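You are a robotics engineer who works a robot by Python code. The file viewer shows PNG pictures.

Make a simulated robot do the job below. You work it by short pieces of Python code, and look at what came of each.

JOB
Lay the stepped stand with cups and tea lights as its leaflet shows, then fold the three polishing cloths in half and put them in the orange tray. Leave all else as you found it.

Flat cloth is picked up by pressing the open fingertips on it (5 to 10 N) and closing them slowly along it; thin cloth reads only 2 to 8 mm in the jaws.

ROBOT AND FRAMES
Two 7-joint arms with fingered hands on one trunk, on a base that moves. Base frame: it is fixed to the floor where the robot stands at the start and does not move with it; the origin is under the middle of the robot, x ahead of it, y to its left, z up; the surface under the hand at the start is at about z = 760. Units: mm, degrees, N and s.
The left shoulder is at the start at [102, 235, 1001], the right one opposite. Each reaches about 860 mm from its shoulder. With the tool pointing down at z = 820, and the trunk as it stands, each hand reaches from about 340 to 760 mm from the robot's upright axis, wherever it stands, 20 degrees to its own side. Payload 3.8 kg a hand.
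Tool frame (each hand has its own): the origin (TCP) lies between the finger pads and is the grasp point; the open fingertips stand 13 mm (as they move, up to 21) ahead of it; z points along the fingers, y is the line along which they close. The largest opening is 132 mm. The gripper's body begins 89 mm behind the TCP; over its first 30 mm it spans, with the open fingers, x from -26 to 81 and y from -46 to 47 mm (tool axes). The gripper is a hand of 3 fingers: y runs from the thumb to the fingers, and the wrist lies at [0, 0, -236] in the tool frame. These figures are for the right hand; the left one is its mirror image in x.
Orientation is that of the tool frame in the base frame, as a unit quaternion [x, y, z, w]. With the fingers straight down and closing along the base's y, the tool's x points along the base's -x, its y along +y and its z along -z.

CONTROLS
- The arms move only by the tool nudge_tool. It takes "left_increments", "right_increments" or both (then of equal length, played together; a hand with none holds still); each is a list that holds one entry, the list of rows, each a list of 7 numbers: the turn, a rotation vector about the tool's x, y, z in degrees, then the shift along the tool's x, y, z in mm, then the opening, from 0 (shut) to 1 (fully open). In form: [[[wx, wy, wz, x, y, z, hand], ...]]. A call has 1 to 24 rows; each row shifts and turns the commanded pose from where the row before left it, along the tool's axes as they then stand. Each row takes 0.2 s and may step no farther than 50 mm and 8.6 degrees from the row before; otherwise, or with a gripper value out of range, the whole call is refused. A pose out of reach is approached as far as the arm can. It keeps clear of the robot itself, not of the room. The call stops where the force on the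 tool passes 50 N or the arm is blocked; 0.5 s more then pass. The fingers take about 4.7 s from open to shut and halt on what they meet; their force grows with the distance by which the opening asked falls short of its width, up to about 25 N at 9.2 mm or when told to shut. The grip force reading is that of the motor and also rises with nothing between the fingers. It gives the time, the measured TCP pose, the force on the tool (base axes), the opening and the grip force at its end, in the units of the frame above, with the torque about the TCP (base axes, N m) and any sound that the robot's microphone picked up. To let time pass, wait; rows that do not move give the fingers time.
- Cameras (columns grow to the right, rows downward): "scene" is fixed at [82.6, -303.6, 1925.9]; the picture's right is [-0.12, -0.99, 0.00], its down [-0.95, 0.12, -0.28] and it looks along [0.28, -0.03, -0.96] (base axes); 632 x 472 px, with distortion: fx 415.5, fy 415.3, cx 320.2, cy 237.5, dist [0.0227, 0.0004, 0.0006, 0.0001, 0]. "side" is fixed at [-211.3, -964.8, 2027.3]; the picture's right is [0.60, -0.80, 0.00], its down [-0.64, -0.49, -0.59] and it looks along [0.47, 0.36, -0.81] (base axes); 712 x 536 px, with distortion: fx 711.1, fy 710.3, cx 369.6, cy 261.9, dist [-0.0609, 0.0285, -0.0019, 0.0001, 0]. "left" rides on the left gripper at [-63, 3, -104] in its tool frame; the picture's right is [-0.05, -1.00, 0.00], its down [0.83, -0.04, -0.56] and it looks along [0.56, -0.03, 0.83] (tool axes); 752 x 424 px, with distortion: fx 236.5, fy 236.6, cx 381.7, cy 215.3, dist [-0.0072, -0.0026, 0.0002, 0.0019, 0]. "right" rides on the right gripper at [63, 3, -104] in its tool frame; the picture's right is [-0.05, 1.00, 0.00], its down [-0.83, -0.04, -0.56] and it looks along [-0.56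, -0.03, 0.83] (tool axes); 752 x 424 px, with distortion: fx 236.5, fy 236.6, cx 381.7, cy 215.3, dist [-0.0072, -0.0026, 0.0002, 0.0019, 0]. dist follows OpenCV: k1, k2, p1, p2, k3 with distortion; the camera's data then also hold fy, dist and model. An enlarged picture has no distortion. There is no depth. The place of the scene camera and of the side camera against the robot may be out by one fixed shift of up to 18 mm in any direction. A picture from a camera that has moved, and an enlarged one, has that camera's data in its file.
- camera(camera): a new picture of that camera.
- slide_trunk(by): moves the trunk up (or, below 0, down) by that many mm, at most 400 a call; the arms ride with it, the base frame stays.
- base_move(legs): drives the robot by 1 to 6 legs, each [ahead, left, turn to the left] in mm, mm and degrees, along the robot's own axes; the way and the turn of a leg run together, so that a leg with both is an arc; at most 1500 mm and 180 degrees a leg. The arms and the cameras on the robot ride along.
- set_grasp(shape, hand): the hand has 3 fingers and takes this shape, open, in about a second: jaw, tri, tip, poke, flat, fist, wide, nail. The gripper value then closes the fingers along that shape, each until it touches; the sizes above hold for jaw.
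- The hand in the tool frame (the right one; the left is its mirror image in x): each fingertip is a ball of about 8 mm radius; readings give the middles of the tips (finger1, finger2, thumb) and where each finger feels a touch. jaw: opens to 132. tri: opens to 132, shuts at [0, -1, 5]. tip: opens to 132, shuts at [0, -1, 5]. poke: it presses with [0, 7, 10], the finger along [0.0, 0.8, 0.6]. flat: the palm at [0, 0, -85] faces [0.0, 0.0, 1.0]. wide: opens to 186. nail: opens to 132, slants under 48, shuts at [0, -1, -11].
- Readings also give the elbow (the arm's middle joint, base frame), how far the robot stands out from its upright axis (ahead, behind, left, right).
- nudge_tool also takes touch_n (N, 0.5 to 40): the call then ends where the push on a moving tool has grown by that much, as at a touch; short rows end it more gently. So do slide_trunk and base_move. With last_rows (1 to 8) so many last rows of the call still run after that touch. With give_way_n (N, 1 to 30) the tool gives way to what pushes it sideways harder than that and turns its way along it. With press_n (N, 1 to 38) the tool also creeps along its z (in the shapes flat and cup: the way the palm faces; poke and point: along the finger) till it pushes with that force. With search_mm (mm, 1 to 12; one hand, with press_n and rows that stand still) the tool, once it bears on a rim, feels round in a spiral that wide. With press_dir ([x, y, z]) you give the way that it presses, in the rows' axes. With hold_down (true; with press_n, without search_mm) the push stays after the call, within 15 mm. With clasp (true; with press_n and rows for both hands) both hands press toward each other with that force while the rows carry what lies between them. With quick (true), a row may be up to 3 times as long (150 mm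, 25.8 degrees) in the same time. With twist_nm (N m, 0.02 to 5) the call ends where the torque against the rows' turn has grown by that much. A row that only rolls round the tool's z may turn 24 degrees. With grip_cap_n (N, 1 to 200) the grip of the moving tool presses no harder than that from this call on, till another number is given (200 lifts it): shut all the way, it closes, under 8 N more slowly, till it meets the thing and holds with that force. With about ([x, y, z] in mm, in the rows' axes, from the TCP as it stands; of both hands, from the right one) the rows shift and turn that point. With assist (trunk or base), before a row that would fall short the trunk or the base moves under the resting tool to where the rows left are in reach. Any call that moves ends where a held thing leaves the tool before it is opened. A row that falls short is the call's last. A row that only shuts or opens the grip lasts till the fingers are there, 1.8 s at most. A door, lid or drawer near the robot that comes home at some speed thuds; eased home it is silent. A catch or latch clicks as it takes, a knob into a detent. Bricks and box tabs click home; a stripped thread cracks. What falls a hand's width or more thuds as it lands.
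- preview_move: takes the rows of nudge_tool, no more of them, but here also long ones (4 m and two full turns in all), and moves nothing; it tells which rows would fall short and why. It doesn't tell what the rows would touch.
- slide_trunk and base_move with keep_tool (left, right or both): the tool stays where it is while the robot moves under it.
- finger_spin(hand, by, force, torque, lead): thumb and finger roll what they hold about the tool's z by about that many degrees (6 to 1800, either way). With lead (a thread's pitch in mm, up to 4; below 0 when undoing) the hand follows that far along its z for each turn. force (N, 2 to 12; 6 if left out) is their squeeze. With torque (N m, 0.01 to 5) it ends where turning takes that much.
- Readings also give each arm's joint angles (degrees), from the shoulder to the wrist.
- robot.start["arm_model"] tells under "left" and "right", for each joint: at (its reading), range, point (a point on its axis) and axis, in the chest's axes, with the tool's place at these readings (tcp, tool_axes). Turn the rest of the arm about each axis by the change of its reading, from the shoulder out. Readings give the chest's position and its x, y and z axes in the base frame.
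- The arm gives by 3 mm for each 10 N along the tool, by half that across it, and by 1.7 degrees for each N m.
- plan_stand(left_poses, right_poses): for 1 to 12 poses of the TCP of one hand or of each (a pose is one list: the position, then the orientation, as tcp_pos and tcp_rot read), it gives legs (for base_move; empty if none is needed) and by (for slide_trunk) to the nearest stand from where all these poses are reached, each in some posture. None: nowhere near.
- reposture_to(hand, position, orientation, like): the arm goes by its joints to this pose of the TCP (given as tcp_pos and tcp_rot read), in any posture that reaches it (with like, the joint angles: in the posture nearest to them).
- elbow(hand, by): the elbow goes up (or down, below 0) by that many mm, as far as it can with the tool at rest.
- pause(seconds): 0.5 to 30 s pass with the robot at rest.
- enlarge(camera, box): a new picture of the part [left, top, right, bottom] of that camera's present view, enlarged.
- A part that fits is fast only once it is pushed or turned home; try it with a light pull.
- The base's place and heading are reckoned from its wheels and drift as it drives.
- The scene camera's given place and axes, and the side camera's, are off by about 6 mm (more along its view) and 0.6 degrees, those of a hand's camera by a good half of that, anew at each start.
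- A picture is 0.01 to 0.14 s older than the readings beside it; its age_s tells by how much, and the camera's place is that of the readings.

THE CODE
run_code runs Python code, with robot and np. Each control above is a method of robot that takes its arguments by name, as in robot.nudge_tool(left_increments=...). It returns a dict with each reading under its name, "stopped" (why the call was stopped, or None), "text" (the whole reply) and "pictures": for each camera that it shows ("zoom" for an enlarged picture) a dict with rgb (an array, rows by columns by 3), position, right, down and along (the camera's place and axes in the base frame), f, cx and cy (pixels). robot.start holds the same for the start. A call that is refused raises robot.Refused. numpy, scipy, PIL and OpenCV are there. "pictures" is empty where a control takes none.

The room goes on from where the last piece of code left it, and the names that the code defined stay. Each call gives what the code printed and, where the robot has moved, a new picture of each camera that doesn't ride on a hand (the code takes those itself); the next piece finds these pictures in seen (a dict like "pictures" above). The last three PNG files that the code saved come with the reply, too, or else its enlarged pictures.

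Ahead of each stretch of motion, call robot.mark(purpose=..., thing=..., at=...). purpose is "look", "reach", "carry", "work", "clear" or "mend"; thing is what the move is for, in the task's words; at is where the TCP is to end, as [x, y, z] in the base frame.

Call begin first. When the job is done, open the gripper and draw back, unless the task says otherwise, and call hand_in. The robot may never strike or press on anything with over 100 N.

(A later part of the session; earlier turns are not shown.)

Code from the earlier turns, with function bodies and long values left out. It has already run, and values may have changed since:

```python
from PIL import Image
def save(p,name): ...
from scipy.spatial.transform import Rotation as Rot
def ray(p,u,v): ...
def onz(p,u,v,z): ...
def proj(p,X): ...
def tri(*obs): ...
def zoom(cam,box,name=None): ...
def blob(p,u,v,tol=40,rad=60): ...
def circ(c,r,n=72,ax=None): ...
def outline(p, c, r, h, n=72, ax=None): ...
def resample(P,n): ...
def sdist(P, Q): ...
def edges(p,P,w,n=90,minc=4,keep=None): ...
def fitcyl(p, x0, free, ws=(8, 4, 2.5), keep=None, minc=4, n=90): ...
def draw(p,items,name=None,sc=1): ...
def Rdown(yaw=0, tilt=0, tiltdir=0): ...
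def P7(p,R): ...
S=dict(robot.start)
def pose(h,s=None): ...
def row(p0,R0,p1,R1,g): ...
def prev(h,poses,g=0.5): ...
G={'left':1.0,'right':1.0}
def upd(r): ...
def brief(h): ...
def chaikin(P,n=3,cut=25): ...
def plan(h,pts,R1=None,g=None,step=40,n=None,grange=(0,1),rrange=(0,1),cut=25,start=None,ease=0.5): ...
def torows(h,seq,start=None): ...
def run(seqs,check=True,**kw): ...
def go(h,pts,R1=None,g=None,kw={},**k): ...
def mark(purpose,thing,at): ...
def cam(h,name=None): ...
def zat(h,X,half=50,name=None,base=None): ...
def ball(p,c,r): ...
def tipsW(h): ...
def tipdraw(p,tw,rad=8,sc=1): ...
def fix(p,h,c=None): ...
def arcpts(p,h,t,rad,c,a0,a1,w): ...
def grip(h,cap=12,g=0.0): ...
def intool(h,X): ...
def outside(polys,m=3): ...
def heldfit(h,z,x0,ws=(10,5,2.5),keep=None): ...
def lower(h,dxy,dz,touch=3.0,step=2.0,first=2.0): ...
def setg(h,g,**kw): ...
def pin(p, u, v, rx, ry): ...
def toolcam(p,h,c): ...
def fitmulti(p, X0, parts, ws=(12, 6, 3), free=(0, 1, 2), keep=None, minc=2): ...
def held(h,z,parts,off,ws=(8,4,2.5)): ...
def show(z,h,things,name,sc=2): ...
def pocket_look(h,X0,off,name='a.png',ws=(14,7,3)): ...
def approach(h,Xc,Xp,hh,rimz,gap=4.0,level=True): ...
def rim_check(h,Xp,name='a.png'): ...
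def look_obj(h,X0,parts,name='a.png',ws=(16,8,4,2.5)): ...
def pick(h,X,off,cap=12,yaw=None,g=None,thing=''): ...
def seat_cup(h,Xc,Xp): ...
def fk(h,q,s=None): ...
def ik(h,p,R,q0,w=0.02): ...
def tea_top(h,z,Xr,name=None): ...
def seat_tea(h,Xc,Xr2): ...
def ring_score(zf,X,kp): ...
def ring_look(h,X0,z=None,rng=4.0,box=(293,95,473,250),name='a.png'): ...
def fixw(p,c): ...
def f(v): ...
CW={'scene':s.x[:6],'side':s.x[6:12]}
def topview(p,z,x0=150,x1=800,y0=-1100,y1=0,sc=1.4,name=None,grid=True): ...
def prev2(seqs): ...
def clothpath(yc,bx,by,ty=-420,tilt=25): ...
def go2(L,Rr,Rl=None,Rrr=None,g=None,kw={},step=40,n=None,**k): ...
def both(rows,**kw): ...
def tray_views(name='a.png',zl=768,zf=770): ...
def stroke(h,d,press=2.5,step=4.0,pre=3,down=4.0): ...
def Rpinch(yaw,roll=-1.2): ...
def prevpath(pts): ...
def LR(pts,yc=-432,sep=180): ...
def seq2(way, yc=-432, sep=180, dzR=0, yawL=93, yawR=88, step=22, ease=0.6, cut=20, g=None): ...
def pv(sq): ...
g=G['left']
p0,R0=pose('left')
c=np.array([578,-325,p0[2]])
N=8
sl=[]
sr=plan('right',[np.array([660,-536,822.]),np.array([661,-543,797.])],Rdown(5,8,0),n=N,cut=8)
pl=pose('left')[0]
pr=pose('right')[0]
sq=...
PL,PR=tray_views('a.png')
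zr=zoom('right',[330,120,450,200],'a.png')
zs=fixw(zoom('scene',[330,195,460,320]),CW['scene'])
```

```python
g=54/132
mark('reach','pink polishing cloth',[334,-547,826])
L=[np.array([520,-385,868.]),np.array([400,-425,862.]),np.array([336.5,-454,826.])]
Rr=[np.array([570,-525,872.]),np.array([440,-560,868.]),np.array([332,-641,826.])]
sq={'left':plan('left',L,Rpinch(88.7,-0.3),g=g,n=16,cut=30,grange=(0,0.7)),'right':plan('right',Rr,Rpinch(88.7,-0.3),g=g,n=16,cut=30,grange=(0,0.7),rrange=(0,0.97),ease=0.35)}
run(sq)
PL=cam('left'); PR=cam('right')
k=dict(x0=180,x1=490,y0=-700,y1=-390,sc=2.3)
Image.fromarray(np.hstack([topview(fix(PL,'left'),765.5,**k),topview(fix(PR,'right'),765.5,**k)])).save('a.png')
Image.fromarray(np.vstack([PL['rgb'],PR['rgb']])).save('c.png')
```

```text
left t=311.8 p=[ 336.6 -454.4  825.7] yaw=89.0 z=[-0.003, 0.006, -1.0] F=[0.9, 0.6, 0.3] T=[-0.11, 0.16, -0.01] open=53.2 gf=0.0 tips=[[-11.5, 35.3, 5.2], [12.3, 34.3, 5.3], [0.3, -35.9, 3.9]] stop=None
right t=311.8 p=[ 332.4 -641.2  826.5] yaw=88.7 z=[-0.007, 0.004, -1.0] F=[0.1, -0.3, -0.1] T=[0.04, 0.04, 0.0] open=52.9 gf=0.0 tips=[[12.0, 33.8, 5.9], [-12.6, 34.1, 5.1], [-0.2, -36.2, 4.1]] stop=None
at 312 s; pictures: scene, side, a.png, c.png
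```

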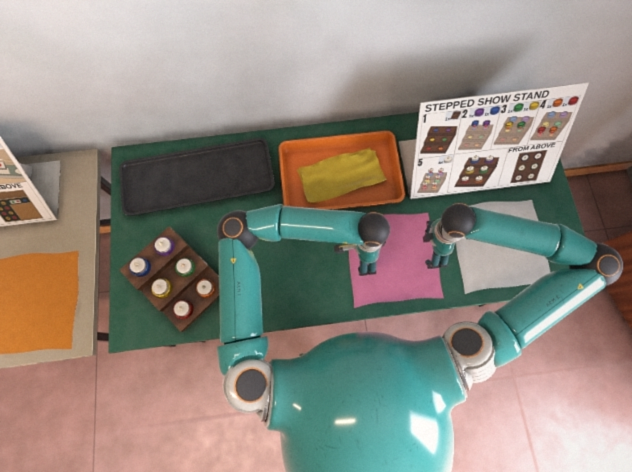

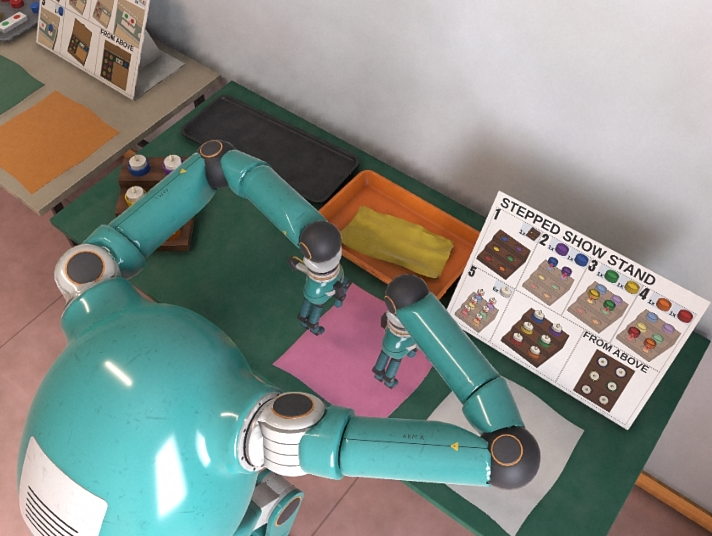

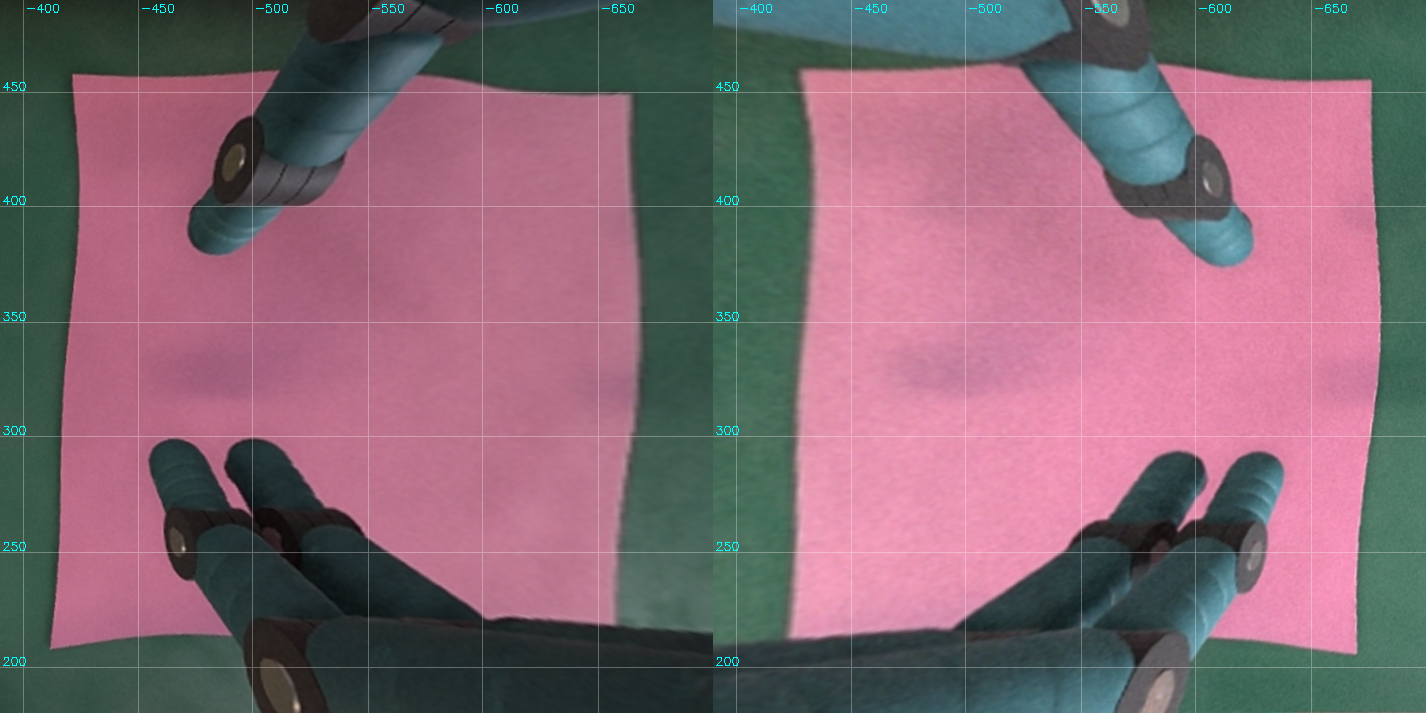

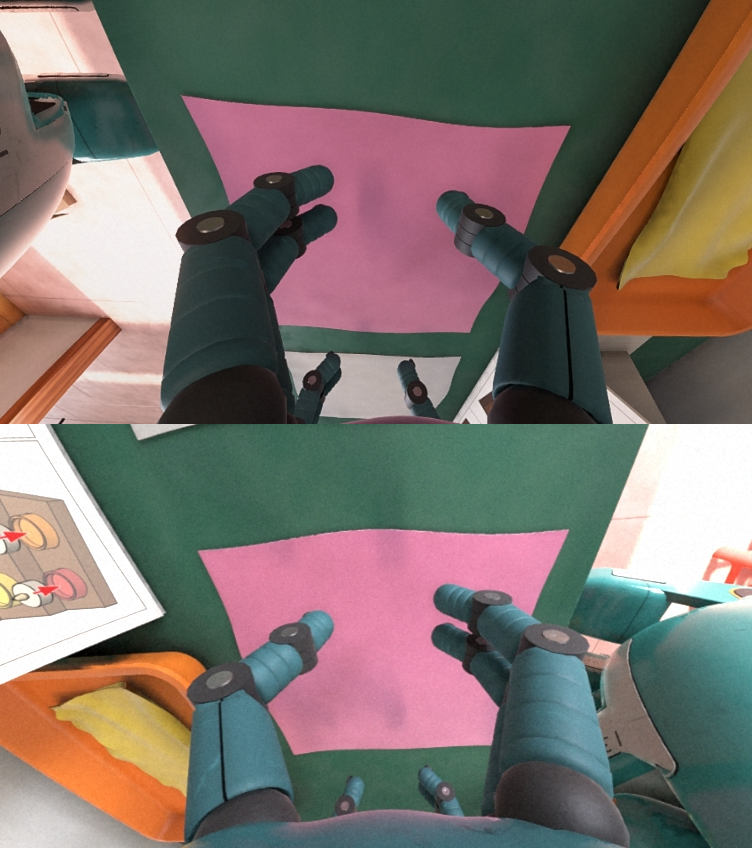

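```python
mark('reach','pink polishing cloth',[332,-548,778])
go2([np.array([334,-452,784.])],[np.array([330.5,-645,784.])],Rpinch(88.5,-0.3),step=18,ease=0.7)
base_T={h:np.array(S[h+'_wrist_torque']) for h in('left','right')}; base_F={h:np.array(S[h+'_ft_force']) for h in('left','right')}
both([[0,0,0,0,0,2,g]]*2+[[0,0,0,0,0,0,g]]*4,press_n=7)
for h in('left','right'):
    dT=np.array(S[h+'_wrist_torque'])-base_T[h]; dF=np.array(S[h+'_ft_force'])-base_F[h]
    print(h,'cop x',-dT[1]/dF[2]*1000,'cop y',dT[0]/dF[2]*1000,dF)
```

```text
left t=313.2 p=[ 333.5 -453.1  784. ] yaw=88.5 z=[-0.006, -0.003, -1.0] F=[0.1, 0.3, -0.1] T=[-0.04, 0.01, -0.01] open=53.2 gf=0.1 tips=[[-11.5, 35.3, 5.2], [12.3, 34.3, 5.3], [0.3, -35.9, 3.9]] stop=None
right t=313.2 p=[ 330.1 -645.2  783.7] yaw=88.7 z=[-0.009, -0.006, -1.0] F=[0.2, -0.3, -0.1] T=[0.05, 0.04, 0.01] open=52.9 gf=0.0 tips=[[12.0, 33.8, 5.9], [-12.6, 34.1, 5.1], [-0.2, -36.2, 4.1]] stop=None
left t=314.9 p=[ 333.3 -453.2  777.3] yaw=88.5 z=[-0.009, -0.003, -1.0] F=[1.5, 1.1, 7.7] T=[0.02, 0.35, -0.02] open=53.5 gf=0.1 tips=[[-12.6, 34.0, 4.8], [12.3, 34.3, 5.3], [0.3, -35.9, 3.9]] stop=None None
right t=314.9 p=[ 330.5 -644.9  776.5] yaw=88.5 z=[-0.004, -0.007, -1.0] F=[0.2, -1.5, 7.4] T=[0.05, 0.05, 0.01] open=53.5 gf=0.1 tips=[[11.5, 34.5, 5.1], [-11.8, 35.4, 5.7], [-0.2, -36.2, 4.1]] stop=None None
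left cop x -43.589743589743584 cop y 7.692307692307692 [1.4 0.8 7.8]
right cop x -1.3333333333333335 cop y 0.0 [ 0.  -1.2  7.5]
at 315 s; pictures: scene, side
```

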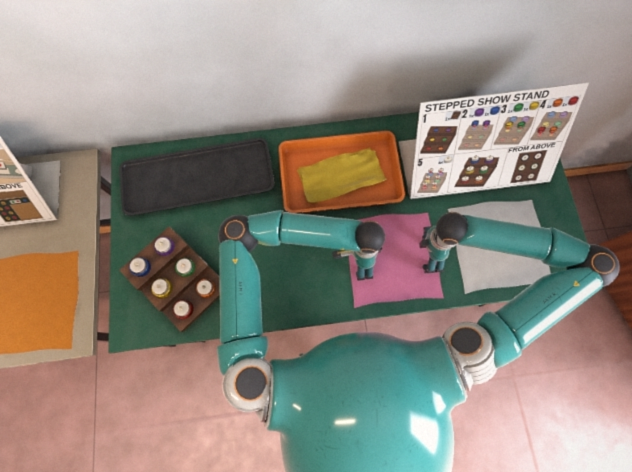

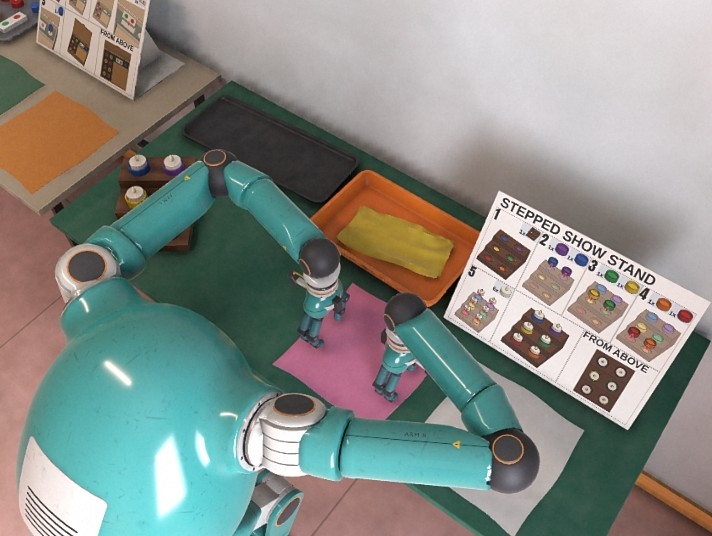

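```python
z0=[0,0,0,0,0,0,g]
r=upd(robot.nudge_tool(left_increments=[[[-0.6,0,0,0,0,0,g],z0,z0]],right_increments=[[z0]*3],press_n=7))
for h in('left','right'):
    print(brief(h)); dT=np.array(S[h+'_wrist_torque'])-base_T[h]; dF=np.array(S[h+'_ft_force'])-base_F[h]
    print(h,'cop x',-dT[1]/dF[2]*1000,'corr',-(dT[1]-0.17*dF[0])/dF[2]*1000,dF,S[h+'_mean force'])
PL=cam('left'); PR=cam('right')
k=dict(x0=180,x1=490,y0=-700,y1=-390,sc=2.3)
Image.fromarray(np.hstack([topview(fix(PL,'left'),765.5,**k),topview(fix(PR,'right'),765.5,**k)])).save('a.png')
```

```text
left t=316.0 p=[ 333.7 -453.2  777.6] yaw=88.5 z=[-0.018, -0.001, -1.0] F=[1.4, 0.7, 5.9] T=[0.02, 0.14, -0.02] open=54.3 gf=0.0 tips=[[-11.9, 33.5, 5.6], [12.0, 35.8, 4.2], [0.3, -35.9, 3.9]] stop=None
left cop x -21.666666666666668 corr 15.16666666666666 [1.3 0.4 6. ] [1.41, 1.07, 7.63]
right t=316.0 p=[ 330.6 -644.9  776.9] yaw=88.5 z=[-0.004, -0.007, -1.0] F=[-0.6, -1.3, 8.5] T=[0.02, -0.05, 0.02] open=52.4 gf=0.0 tips=[[11.5, 34.5, 5.1], [-11.8, 35.4, 5.7], [0.4, -35.3, 3.6]] stop=None
right cop x 10.465116279069766 corr -5.348837209302328 [-0.8 -1.   8.6] [-0.1, -1.37, 7.83]
at 316 s; pictures: scene, side, a.png
```

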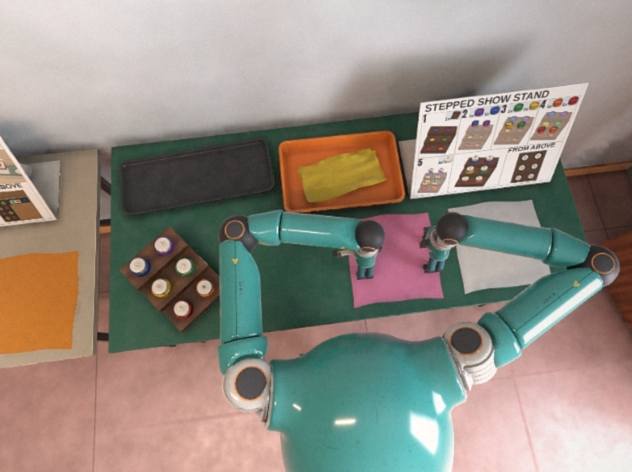

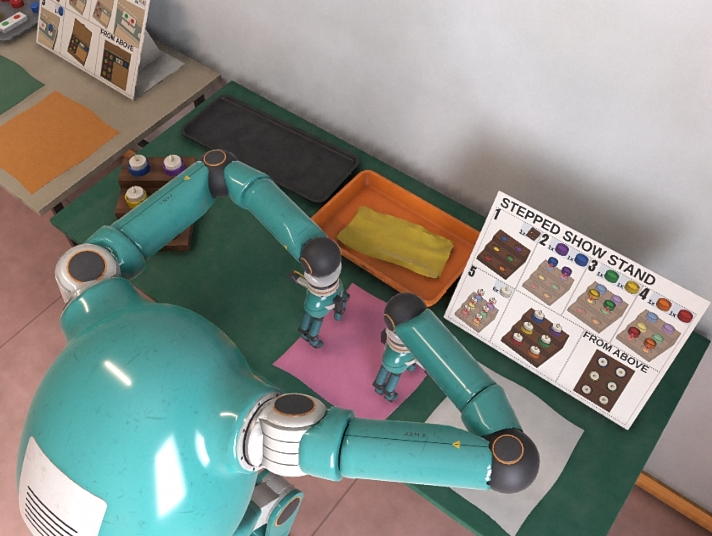

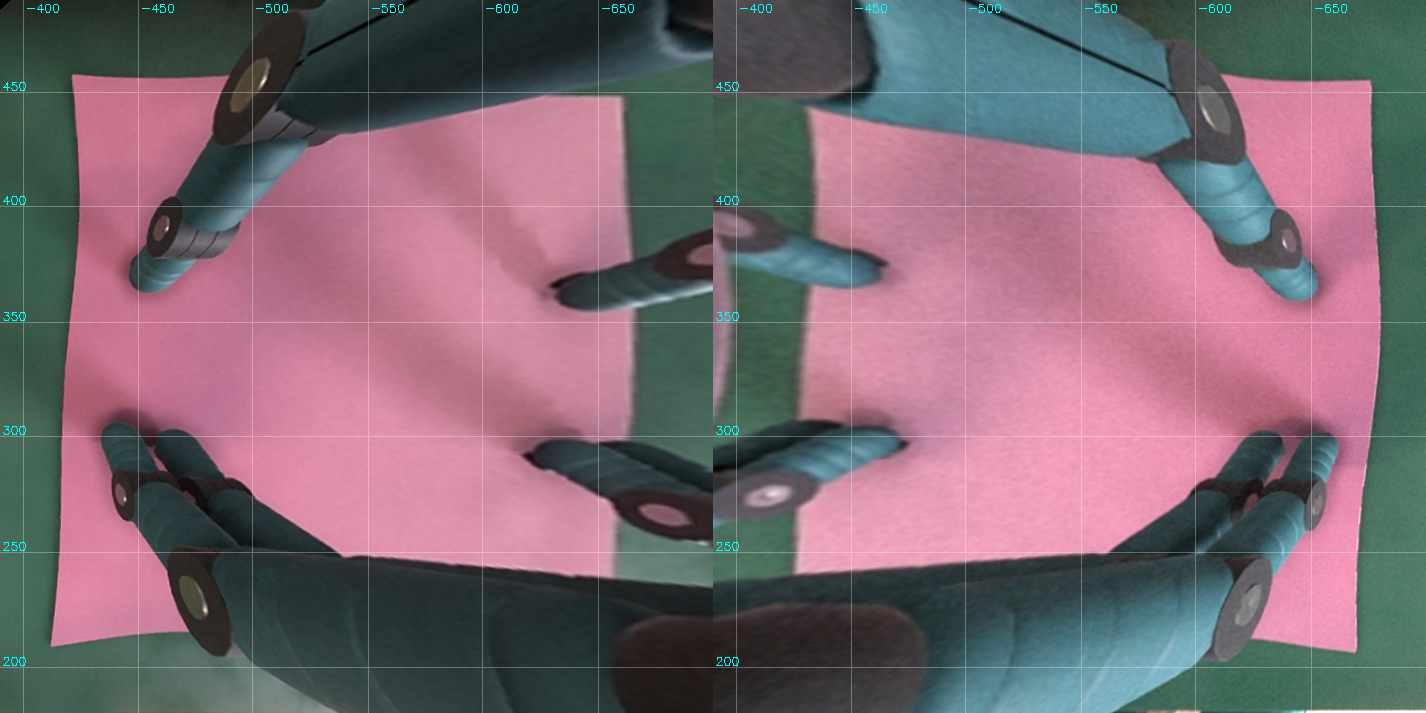

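```python
mark('work','pink polishing cloth',[332,-549,777])
both([[0,0,0,0,0,0,0.0]]*3,press_n=7)
PL=cam('left'); PR=cam('right')
zs=fixw(zoom('scene',[330,195,460,320]),CW['scene']); zd=fixw(zoom('side',[260,270,460,450]),CW['side'])
k=dict(x0=180,x1=490,y0=-700,y1=-390,sc=2)
ims=[topview(fix(PL,'left'),765.5,**k),topview(fix(PR,'right'),765.5,**k),topview(zs,766,**k),topview(zd,766,**k)]
Image.fromarray(np.vstack([np.hstack(ims[:2]),np.hstack(ims[2:])])).save('a.png')
a=zoom('left',[300,110,470,260]); b=zoom('right',[300,110,470,260]); Image.fromarray(np.vstack([a['rgb'],b['rgb']])).save('b.png')
```

```text
left t=320.7 p=[ 334.1 -453.1  775.8] yaw=88.7 z=[-0.01, -0.004, -1.0] F=[2.5, 0.8, 8.5] T=[-0.04, 0.09, 0.0] open=2.5 gf=24.2 tips=[[-12.6, 17.6, 3.2], [11.4, 4.1, 2.8], [-0.1, 6.9, -1.6]] stop=None None
right t=320.7 p=[ 330.8 -645.1  772.5] yaw=88.6 z=[-0.006, -0.006, -1.0] F=[-0.2, -0.9, 7.1] T=[0.07, -0.03, 0.02] open=0.6 gf=24.6 tips=[[12.1, -0.2, 0.0], [-12.8, -6.7, 1.7], [0.3, -2.0, -0.5]] stop=None None
at 321 s; pictures: scene, side, a.png, b.png
```

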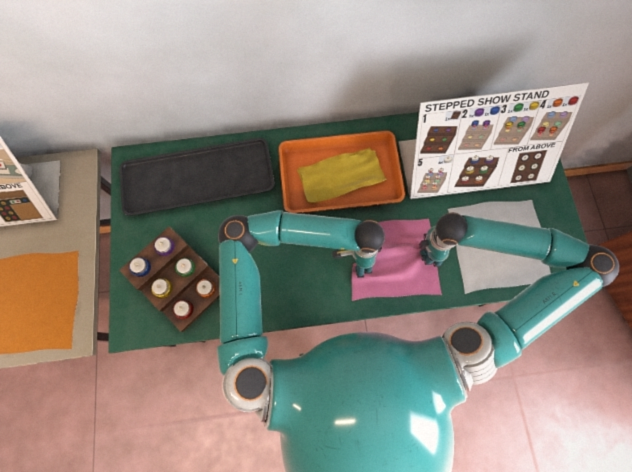

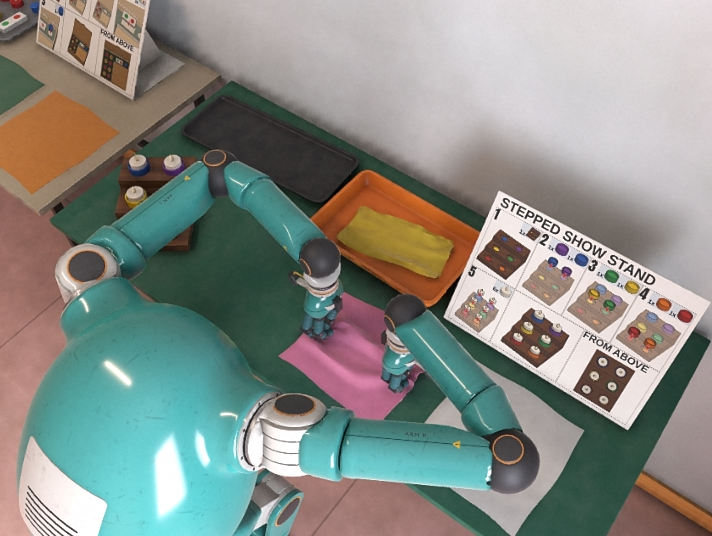

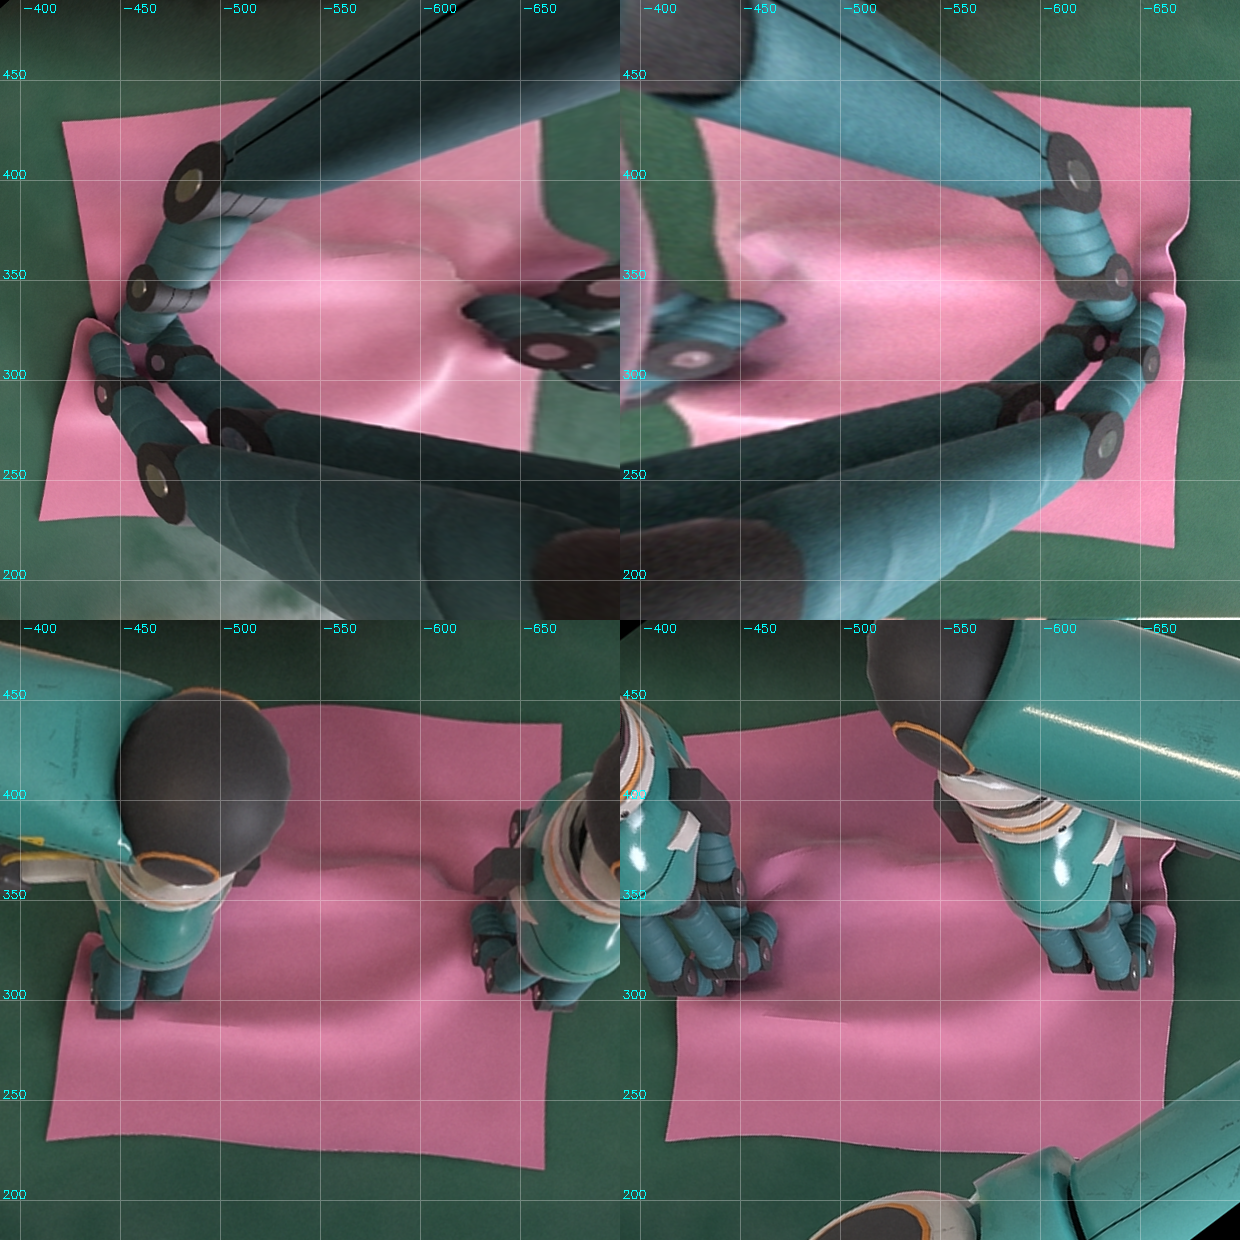

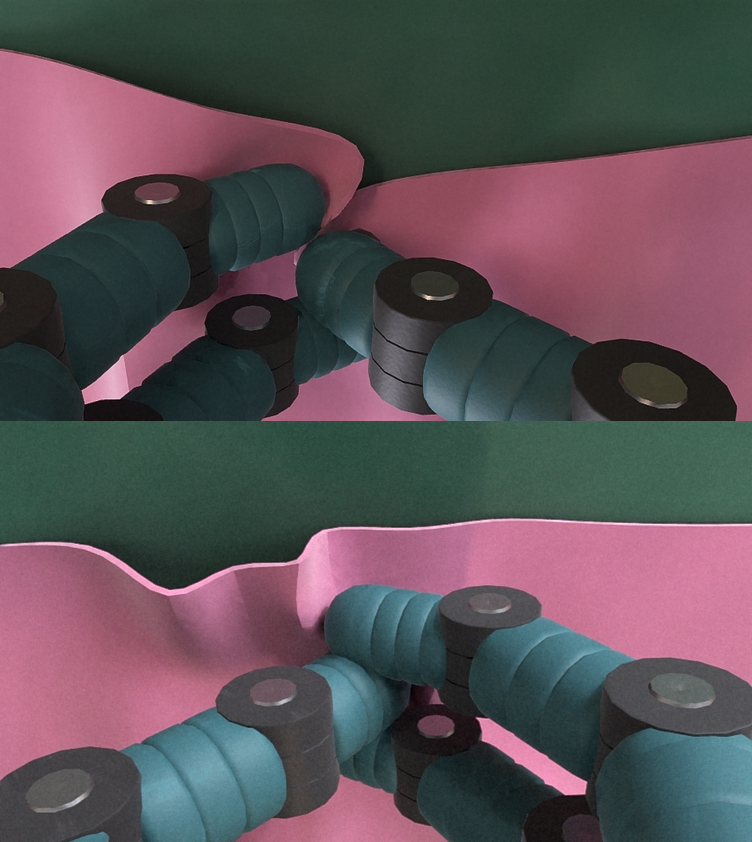

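```python
a=zoom('right',[345,150,425,235],'a.png')
b=zoom('left',[300,300,440,400],'b.png')
c=zoom('right',[310,290,450,400],'c.png')
```

```text
at 321 s; pictures: a.png, b.png, c.png
```

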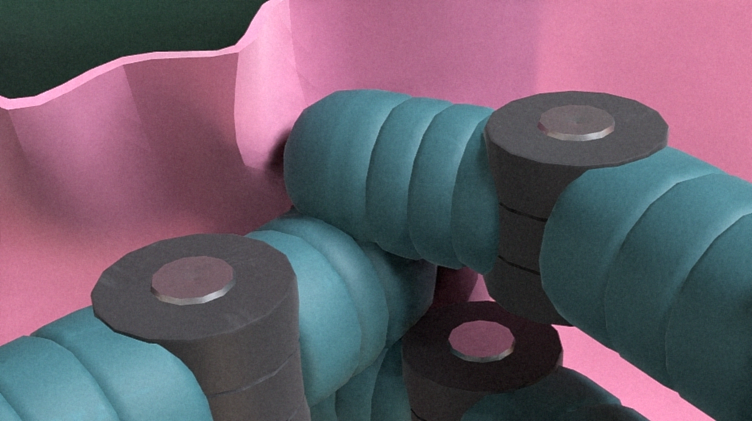

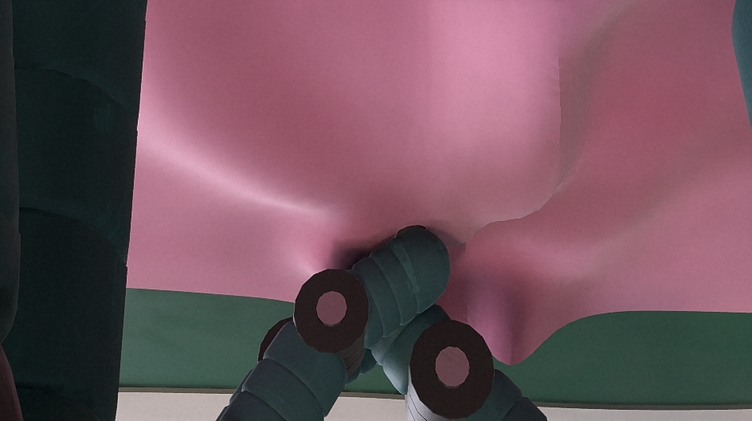

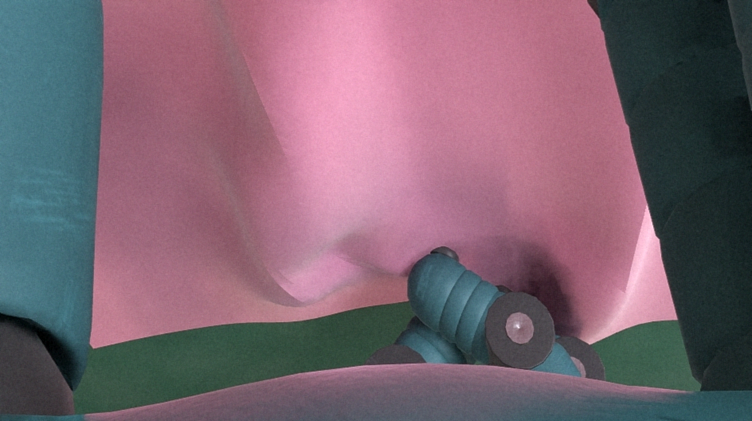

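```python
mark('work','pink polishing cloth',[332,-549,812])
go2([np.array([334,-455,812.])],[np.array([331,-643,812.])],Rdown(88.6),step=8,ease=0.6)
PL=cam('left'); PR=cam('right')
Image.fromarray(np.vstack([PL['rgb'],PR['rgb']])).save('a.png')
a=zoom('left',[300,110,470,260]); b=zoom('right',[300,110,470,260]); Image.fromarray(np.vstack([a['rgb'],b['rgb']])).save('b.png')
zd=zoom('side',[260,270,460,450],'c.png')
```

```text
left t=321.5 p=[ 333.4 -453.8  782.6] yaw=88.5 z=[-0.011, -0.003, -1.0] F=[0.3, 0.4, -0.2] T=[-0.06, 0.04, -0.01] open=0.6 gf=25.0 tips=[[-12.6, 17.6, 3.2], [11.2, 3.0, 3.0], [-0.1, 6.9, -1.6]] stop=stopped in row 3 (right hand): the held thing left the tool; the commanded pose is now the measured one
right t=321.5 p=[ 330.3 -645.2  781.8] yaw=88.7 z=[-0.007, -0.007, -1.0] F=[0.0, -0.3, -0.5] T=[0.04, 0.01, 0.01] open=0.0 gf=24.2 tips=[[12.1, -0.2, 0.0], [-12.0, -6.4, 2.1], [0.3, -0.9, -0.9]] stop=stopped in row 3 (right hand): the held thing left the tool; the commanded pose is now the measured one
at 321 s; pictures: scene, side, a.png, b.png, c.png
```

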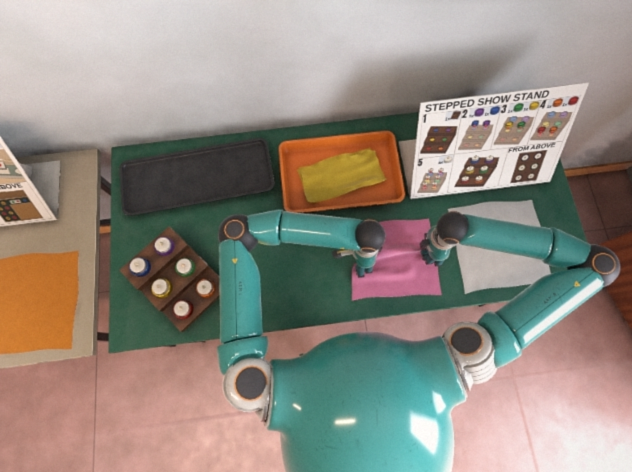

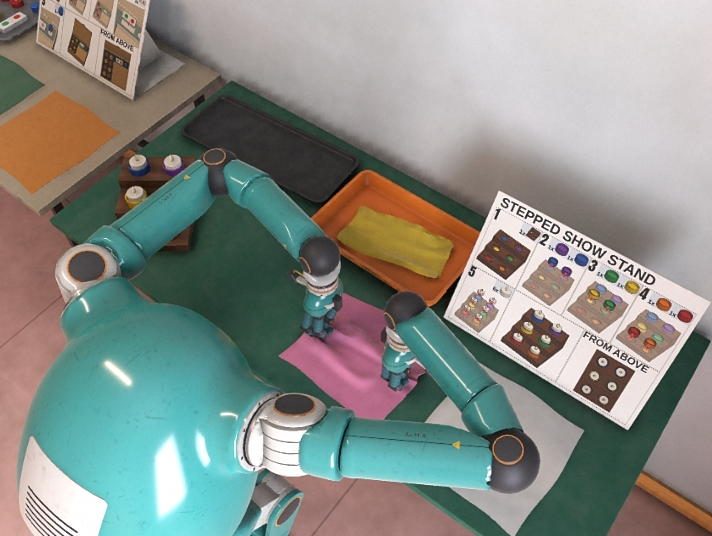

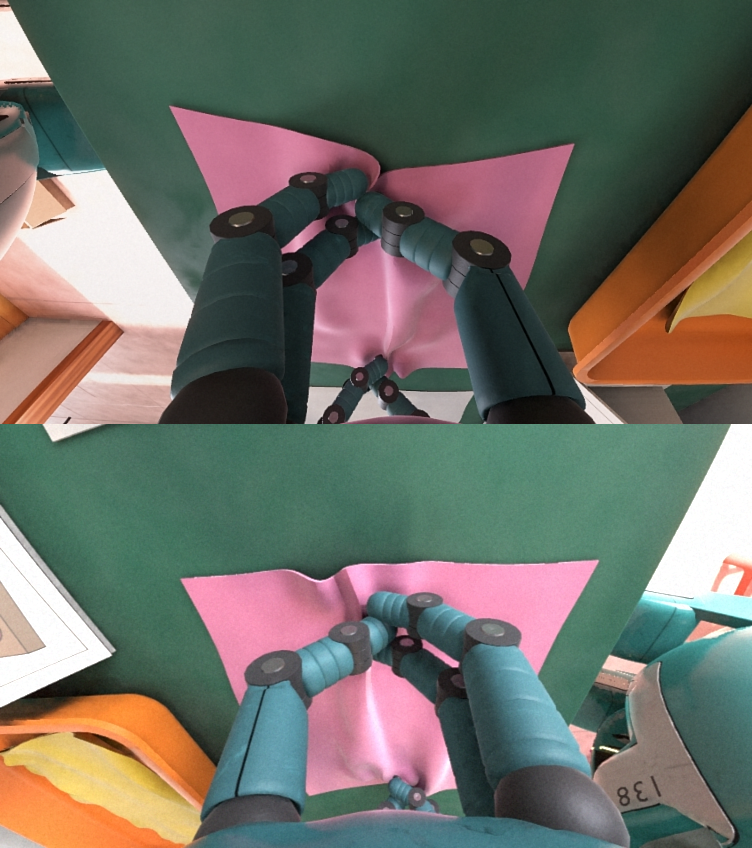

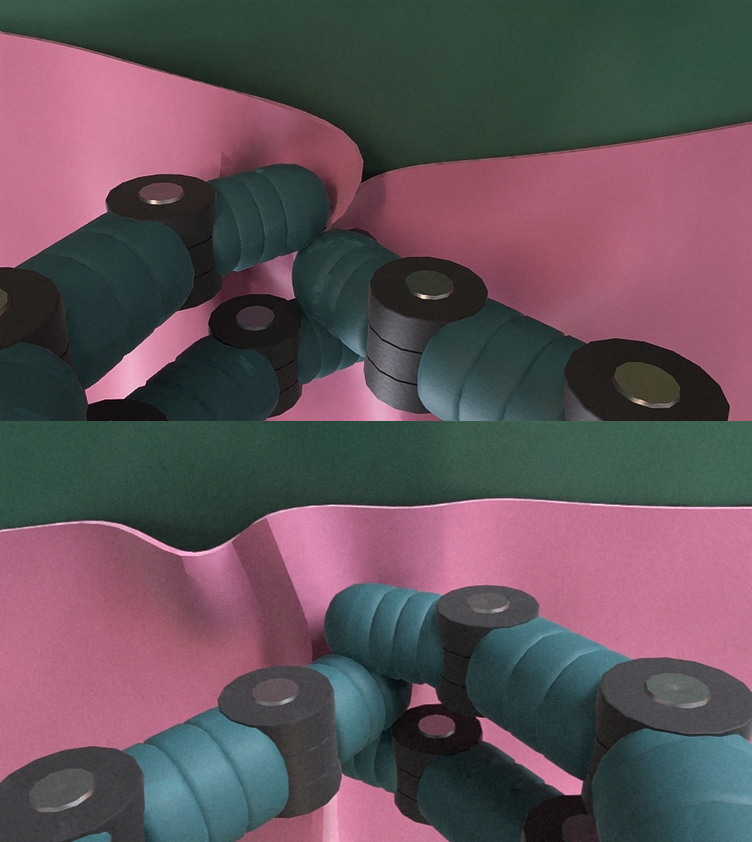

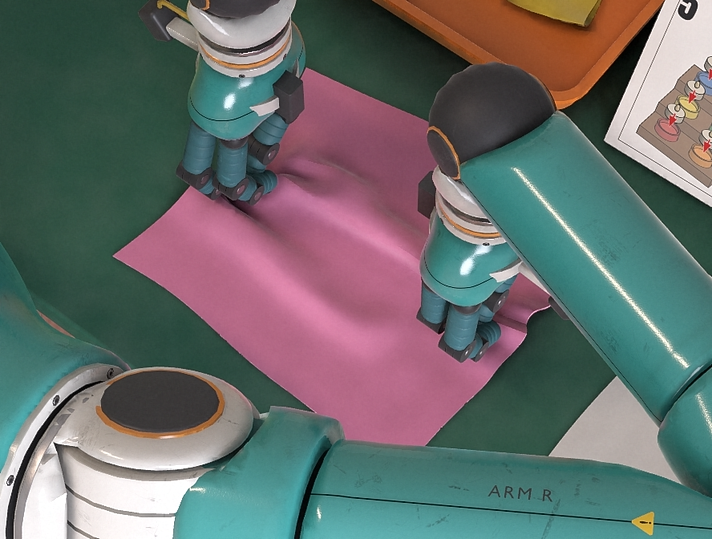

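```python
go2([np.array([334,-456,808.])],[np.array([331,-642,808.])],Rdown(88.6),step=8,ease=0.6)
PL=cam('left'); PR=cam('right')
Image.fromarray(np.vstack([PL['rgb'],PR['rgb']])).save('a.png')
a=zoom('left',[300,110,470,260]); b=zoom('right',[300,110,470,260]); Image.fromarray(np.vstack([a['rgb'],b['rgb']])).save('b.png')
zd=zoom('side',[260,270,460,450],'c.png')
```

```text
left t=323.0 p=[ 334.6 -456.3  808. ] yaw=88.5 z=[-0.003, -0.006, -1.0] F=[0.3, 0.4, -0.2] T=[-0.07, 0.05, -0.02] open=0.0 gf=24.7 tips=[[-11.8, 17.5, 4.1], [11.2, 3.0, 3.0], [-0.1, 6.9, -1.6]] stop=None
right t=323.0 p=[ 331.1 -642.2  808.3] yaw=88.5 z=[0.004, 0.001, -1.0] F=[0.2, -0.4, -0.5] T=[0.08, 0.04, 0.0] open=3.4 gf=8.6 tips=[[12.8, 6.5, 5.8], [-11.6, 7.6, 6.1], [-0.1, -12.8, 3.6]] stop=None
at 323 s; pictures: scene, side, a.png, b.png, c.png
```

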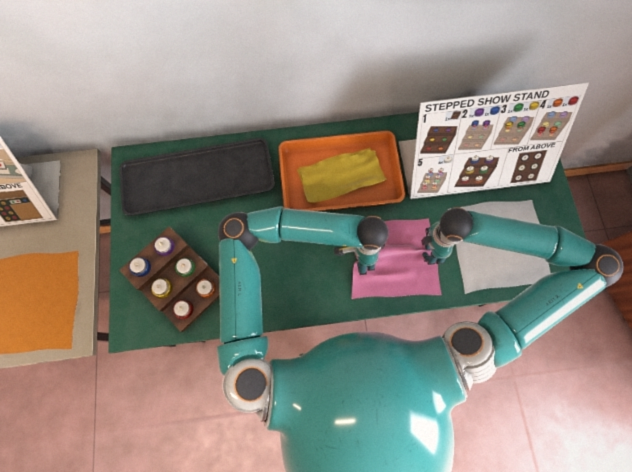

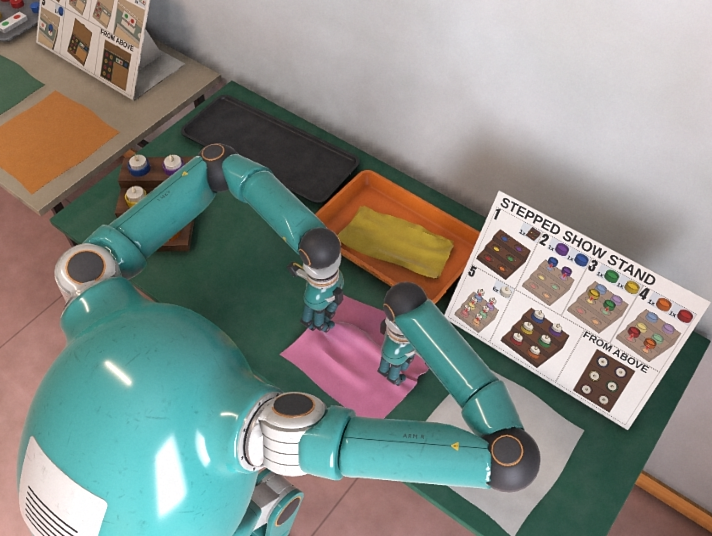

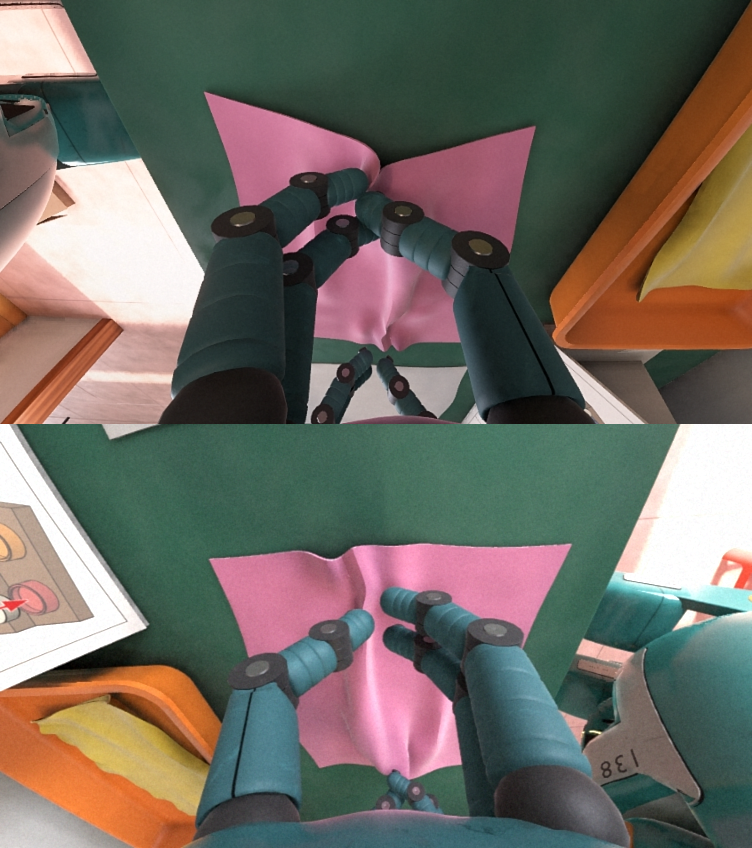

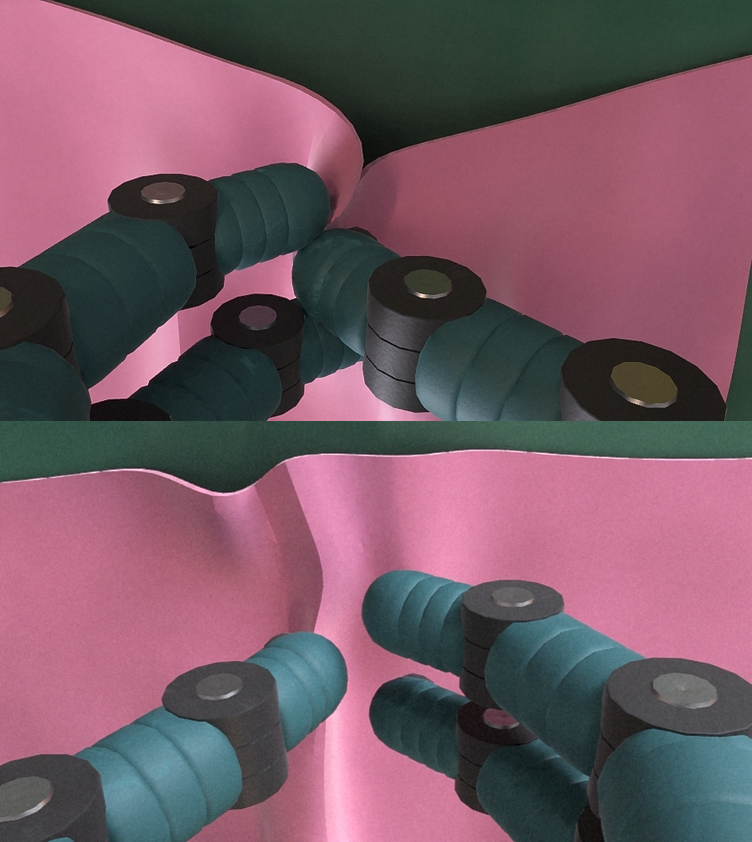

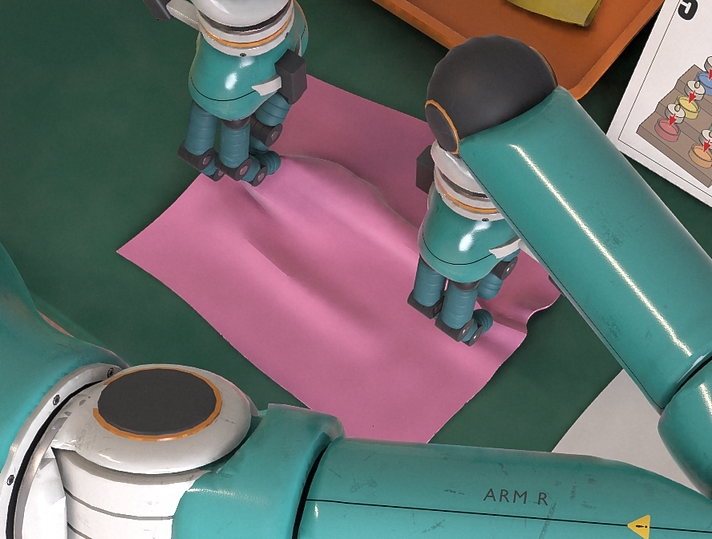

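```python
def table_views(name,x0=180,x1=490,y0=-700,y1=-390,sbox=[330,195,460,320],dbox=[260,270,460,450]):
    PL=cam('left'); PR=cam('right')
    zs=fixw(zoom('scene',sbox),CW['scene']); zd=fixw(zoom('side',dbox),CW['side'])
    k=dict(x0=x0,x1=x1,y0=y0,y1=y1,sc=2)
    ims=[topview(fix(PL,'left'),765.5,**k),topview(fix(PR,'right'),765.5,**k),topview(zs,766,**k),topview(zd,766,**k)]
    Image.fromarray(np.vstack([np.hstack(ims[:2]),np.hstack(ims[2:])])).save(name); return PL,PR
PL,PR=table_views('a.png')
zl=zoom('left',[300,290,470,390],'b.png'); zl['tcp']=pose('left')
zr=zoom('right',[260,100,460,215],'c.png'); zr['tcp']=pose('right')
```

```text
at 323 s; pictures: a.png, b.png, c.png
```

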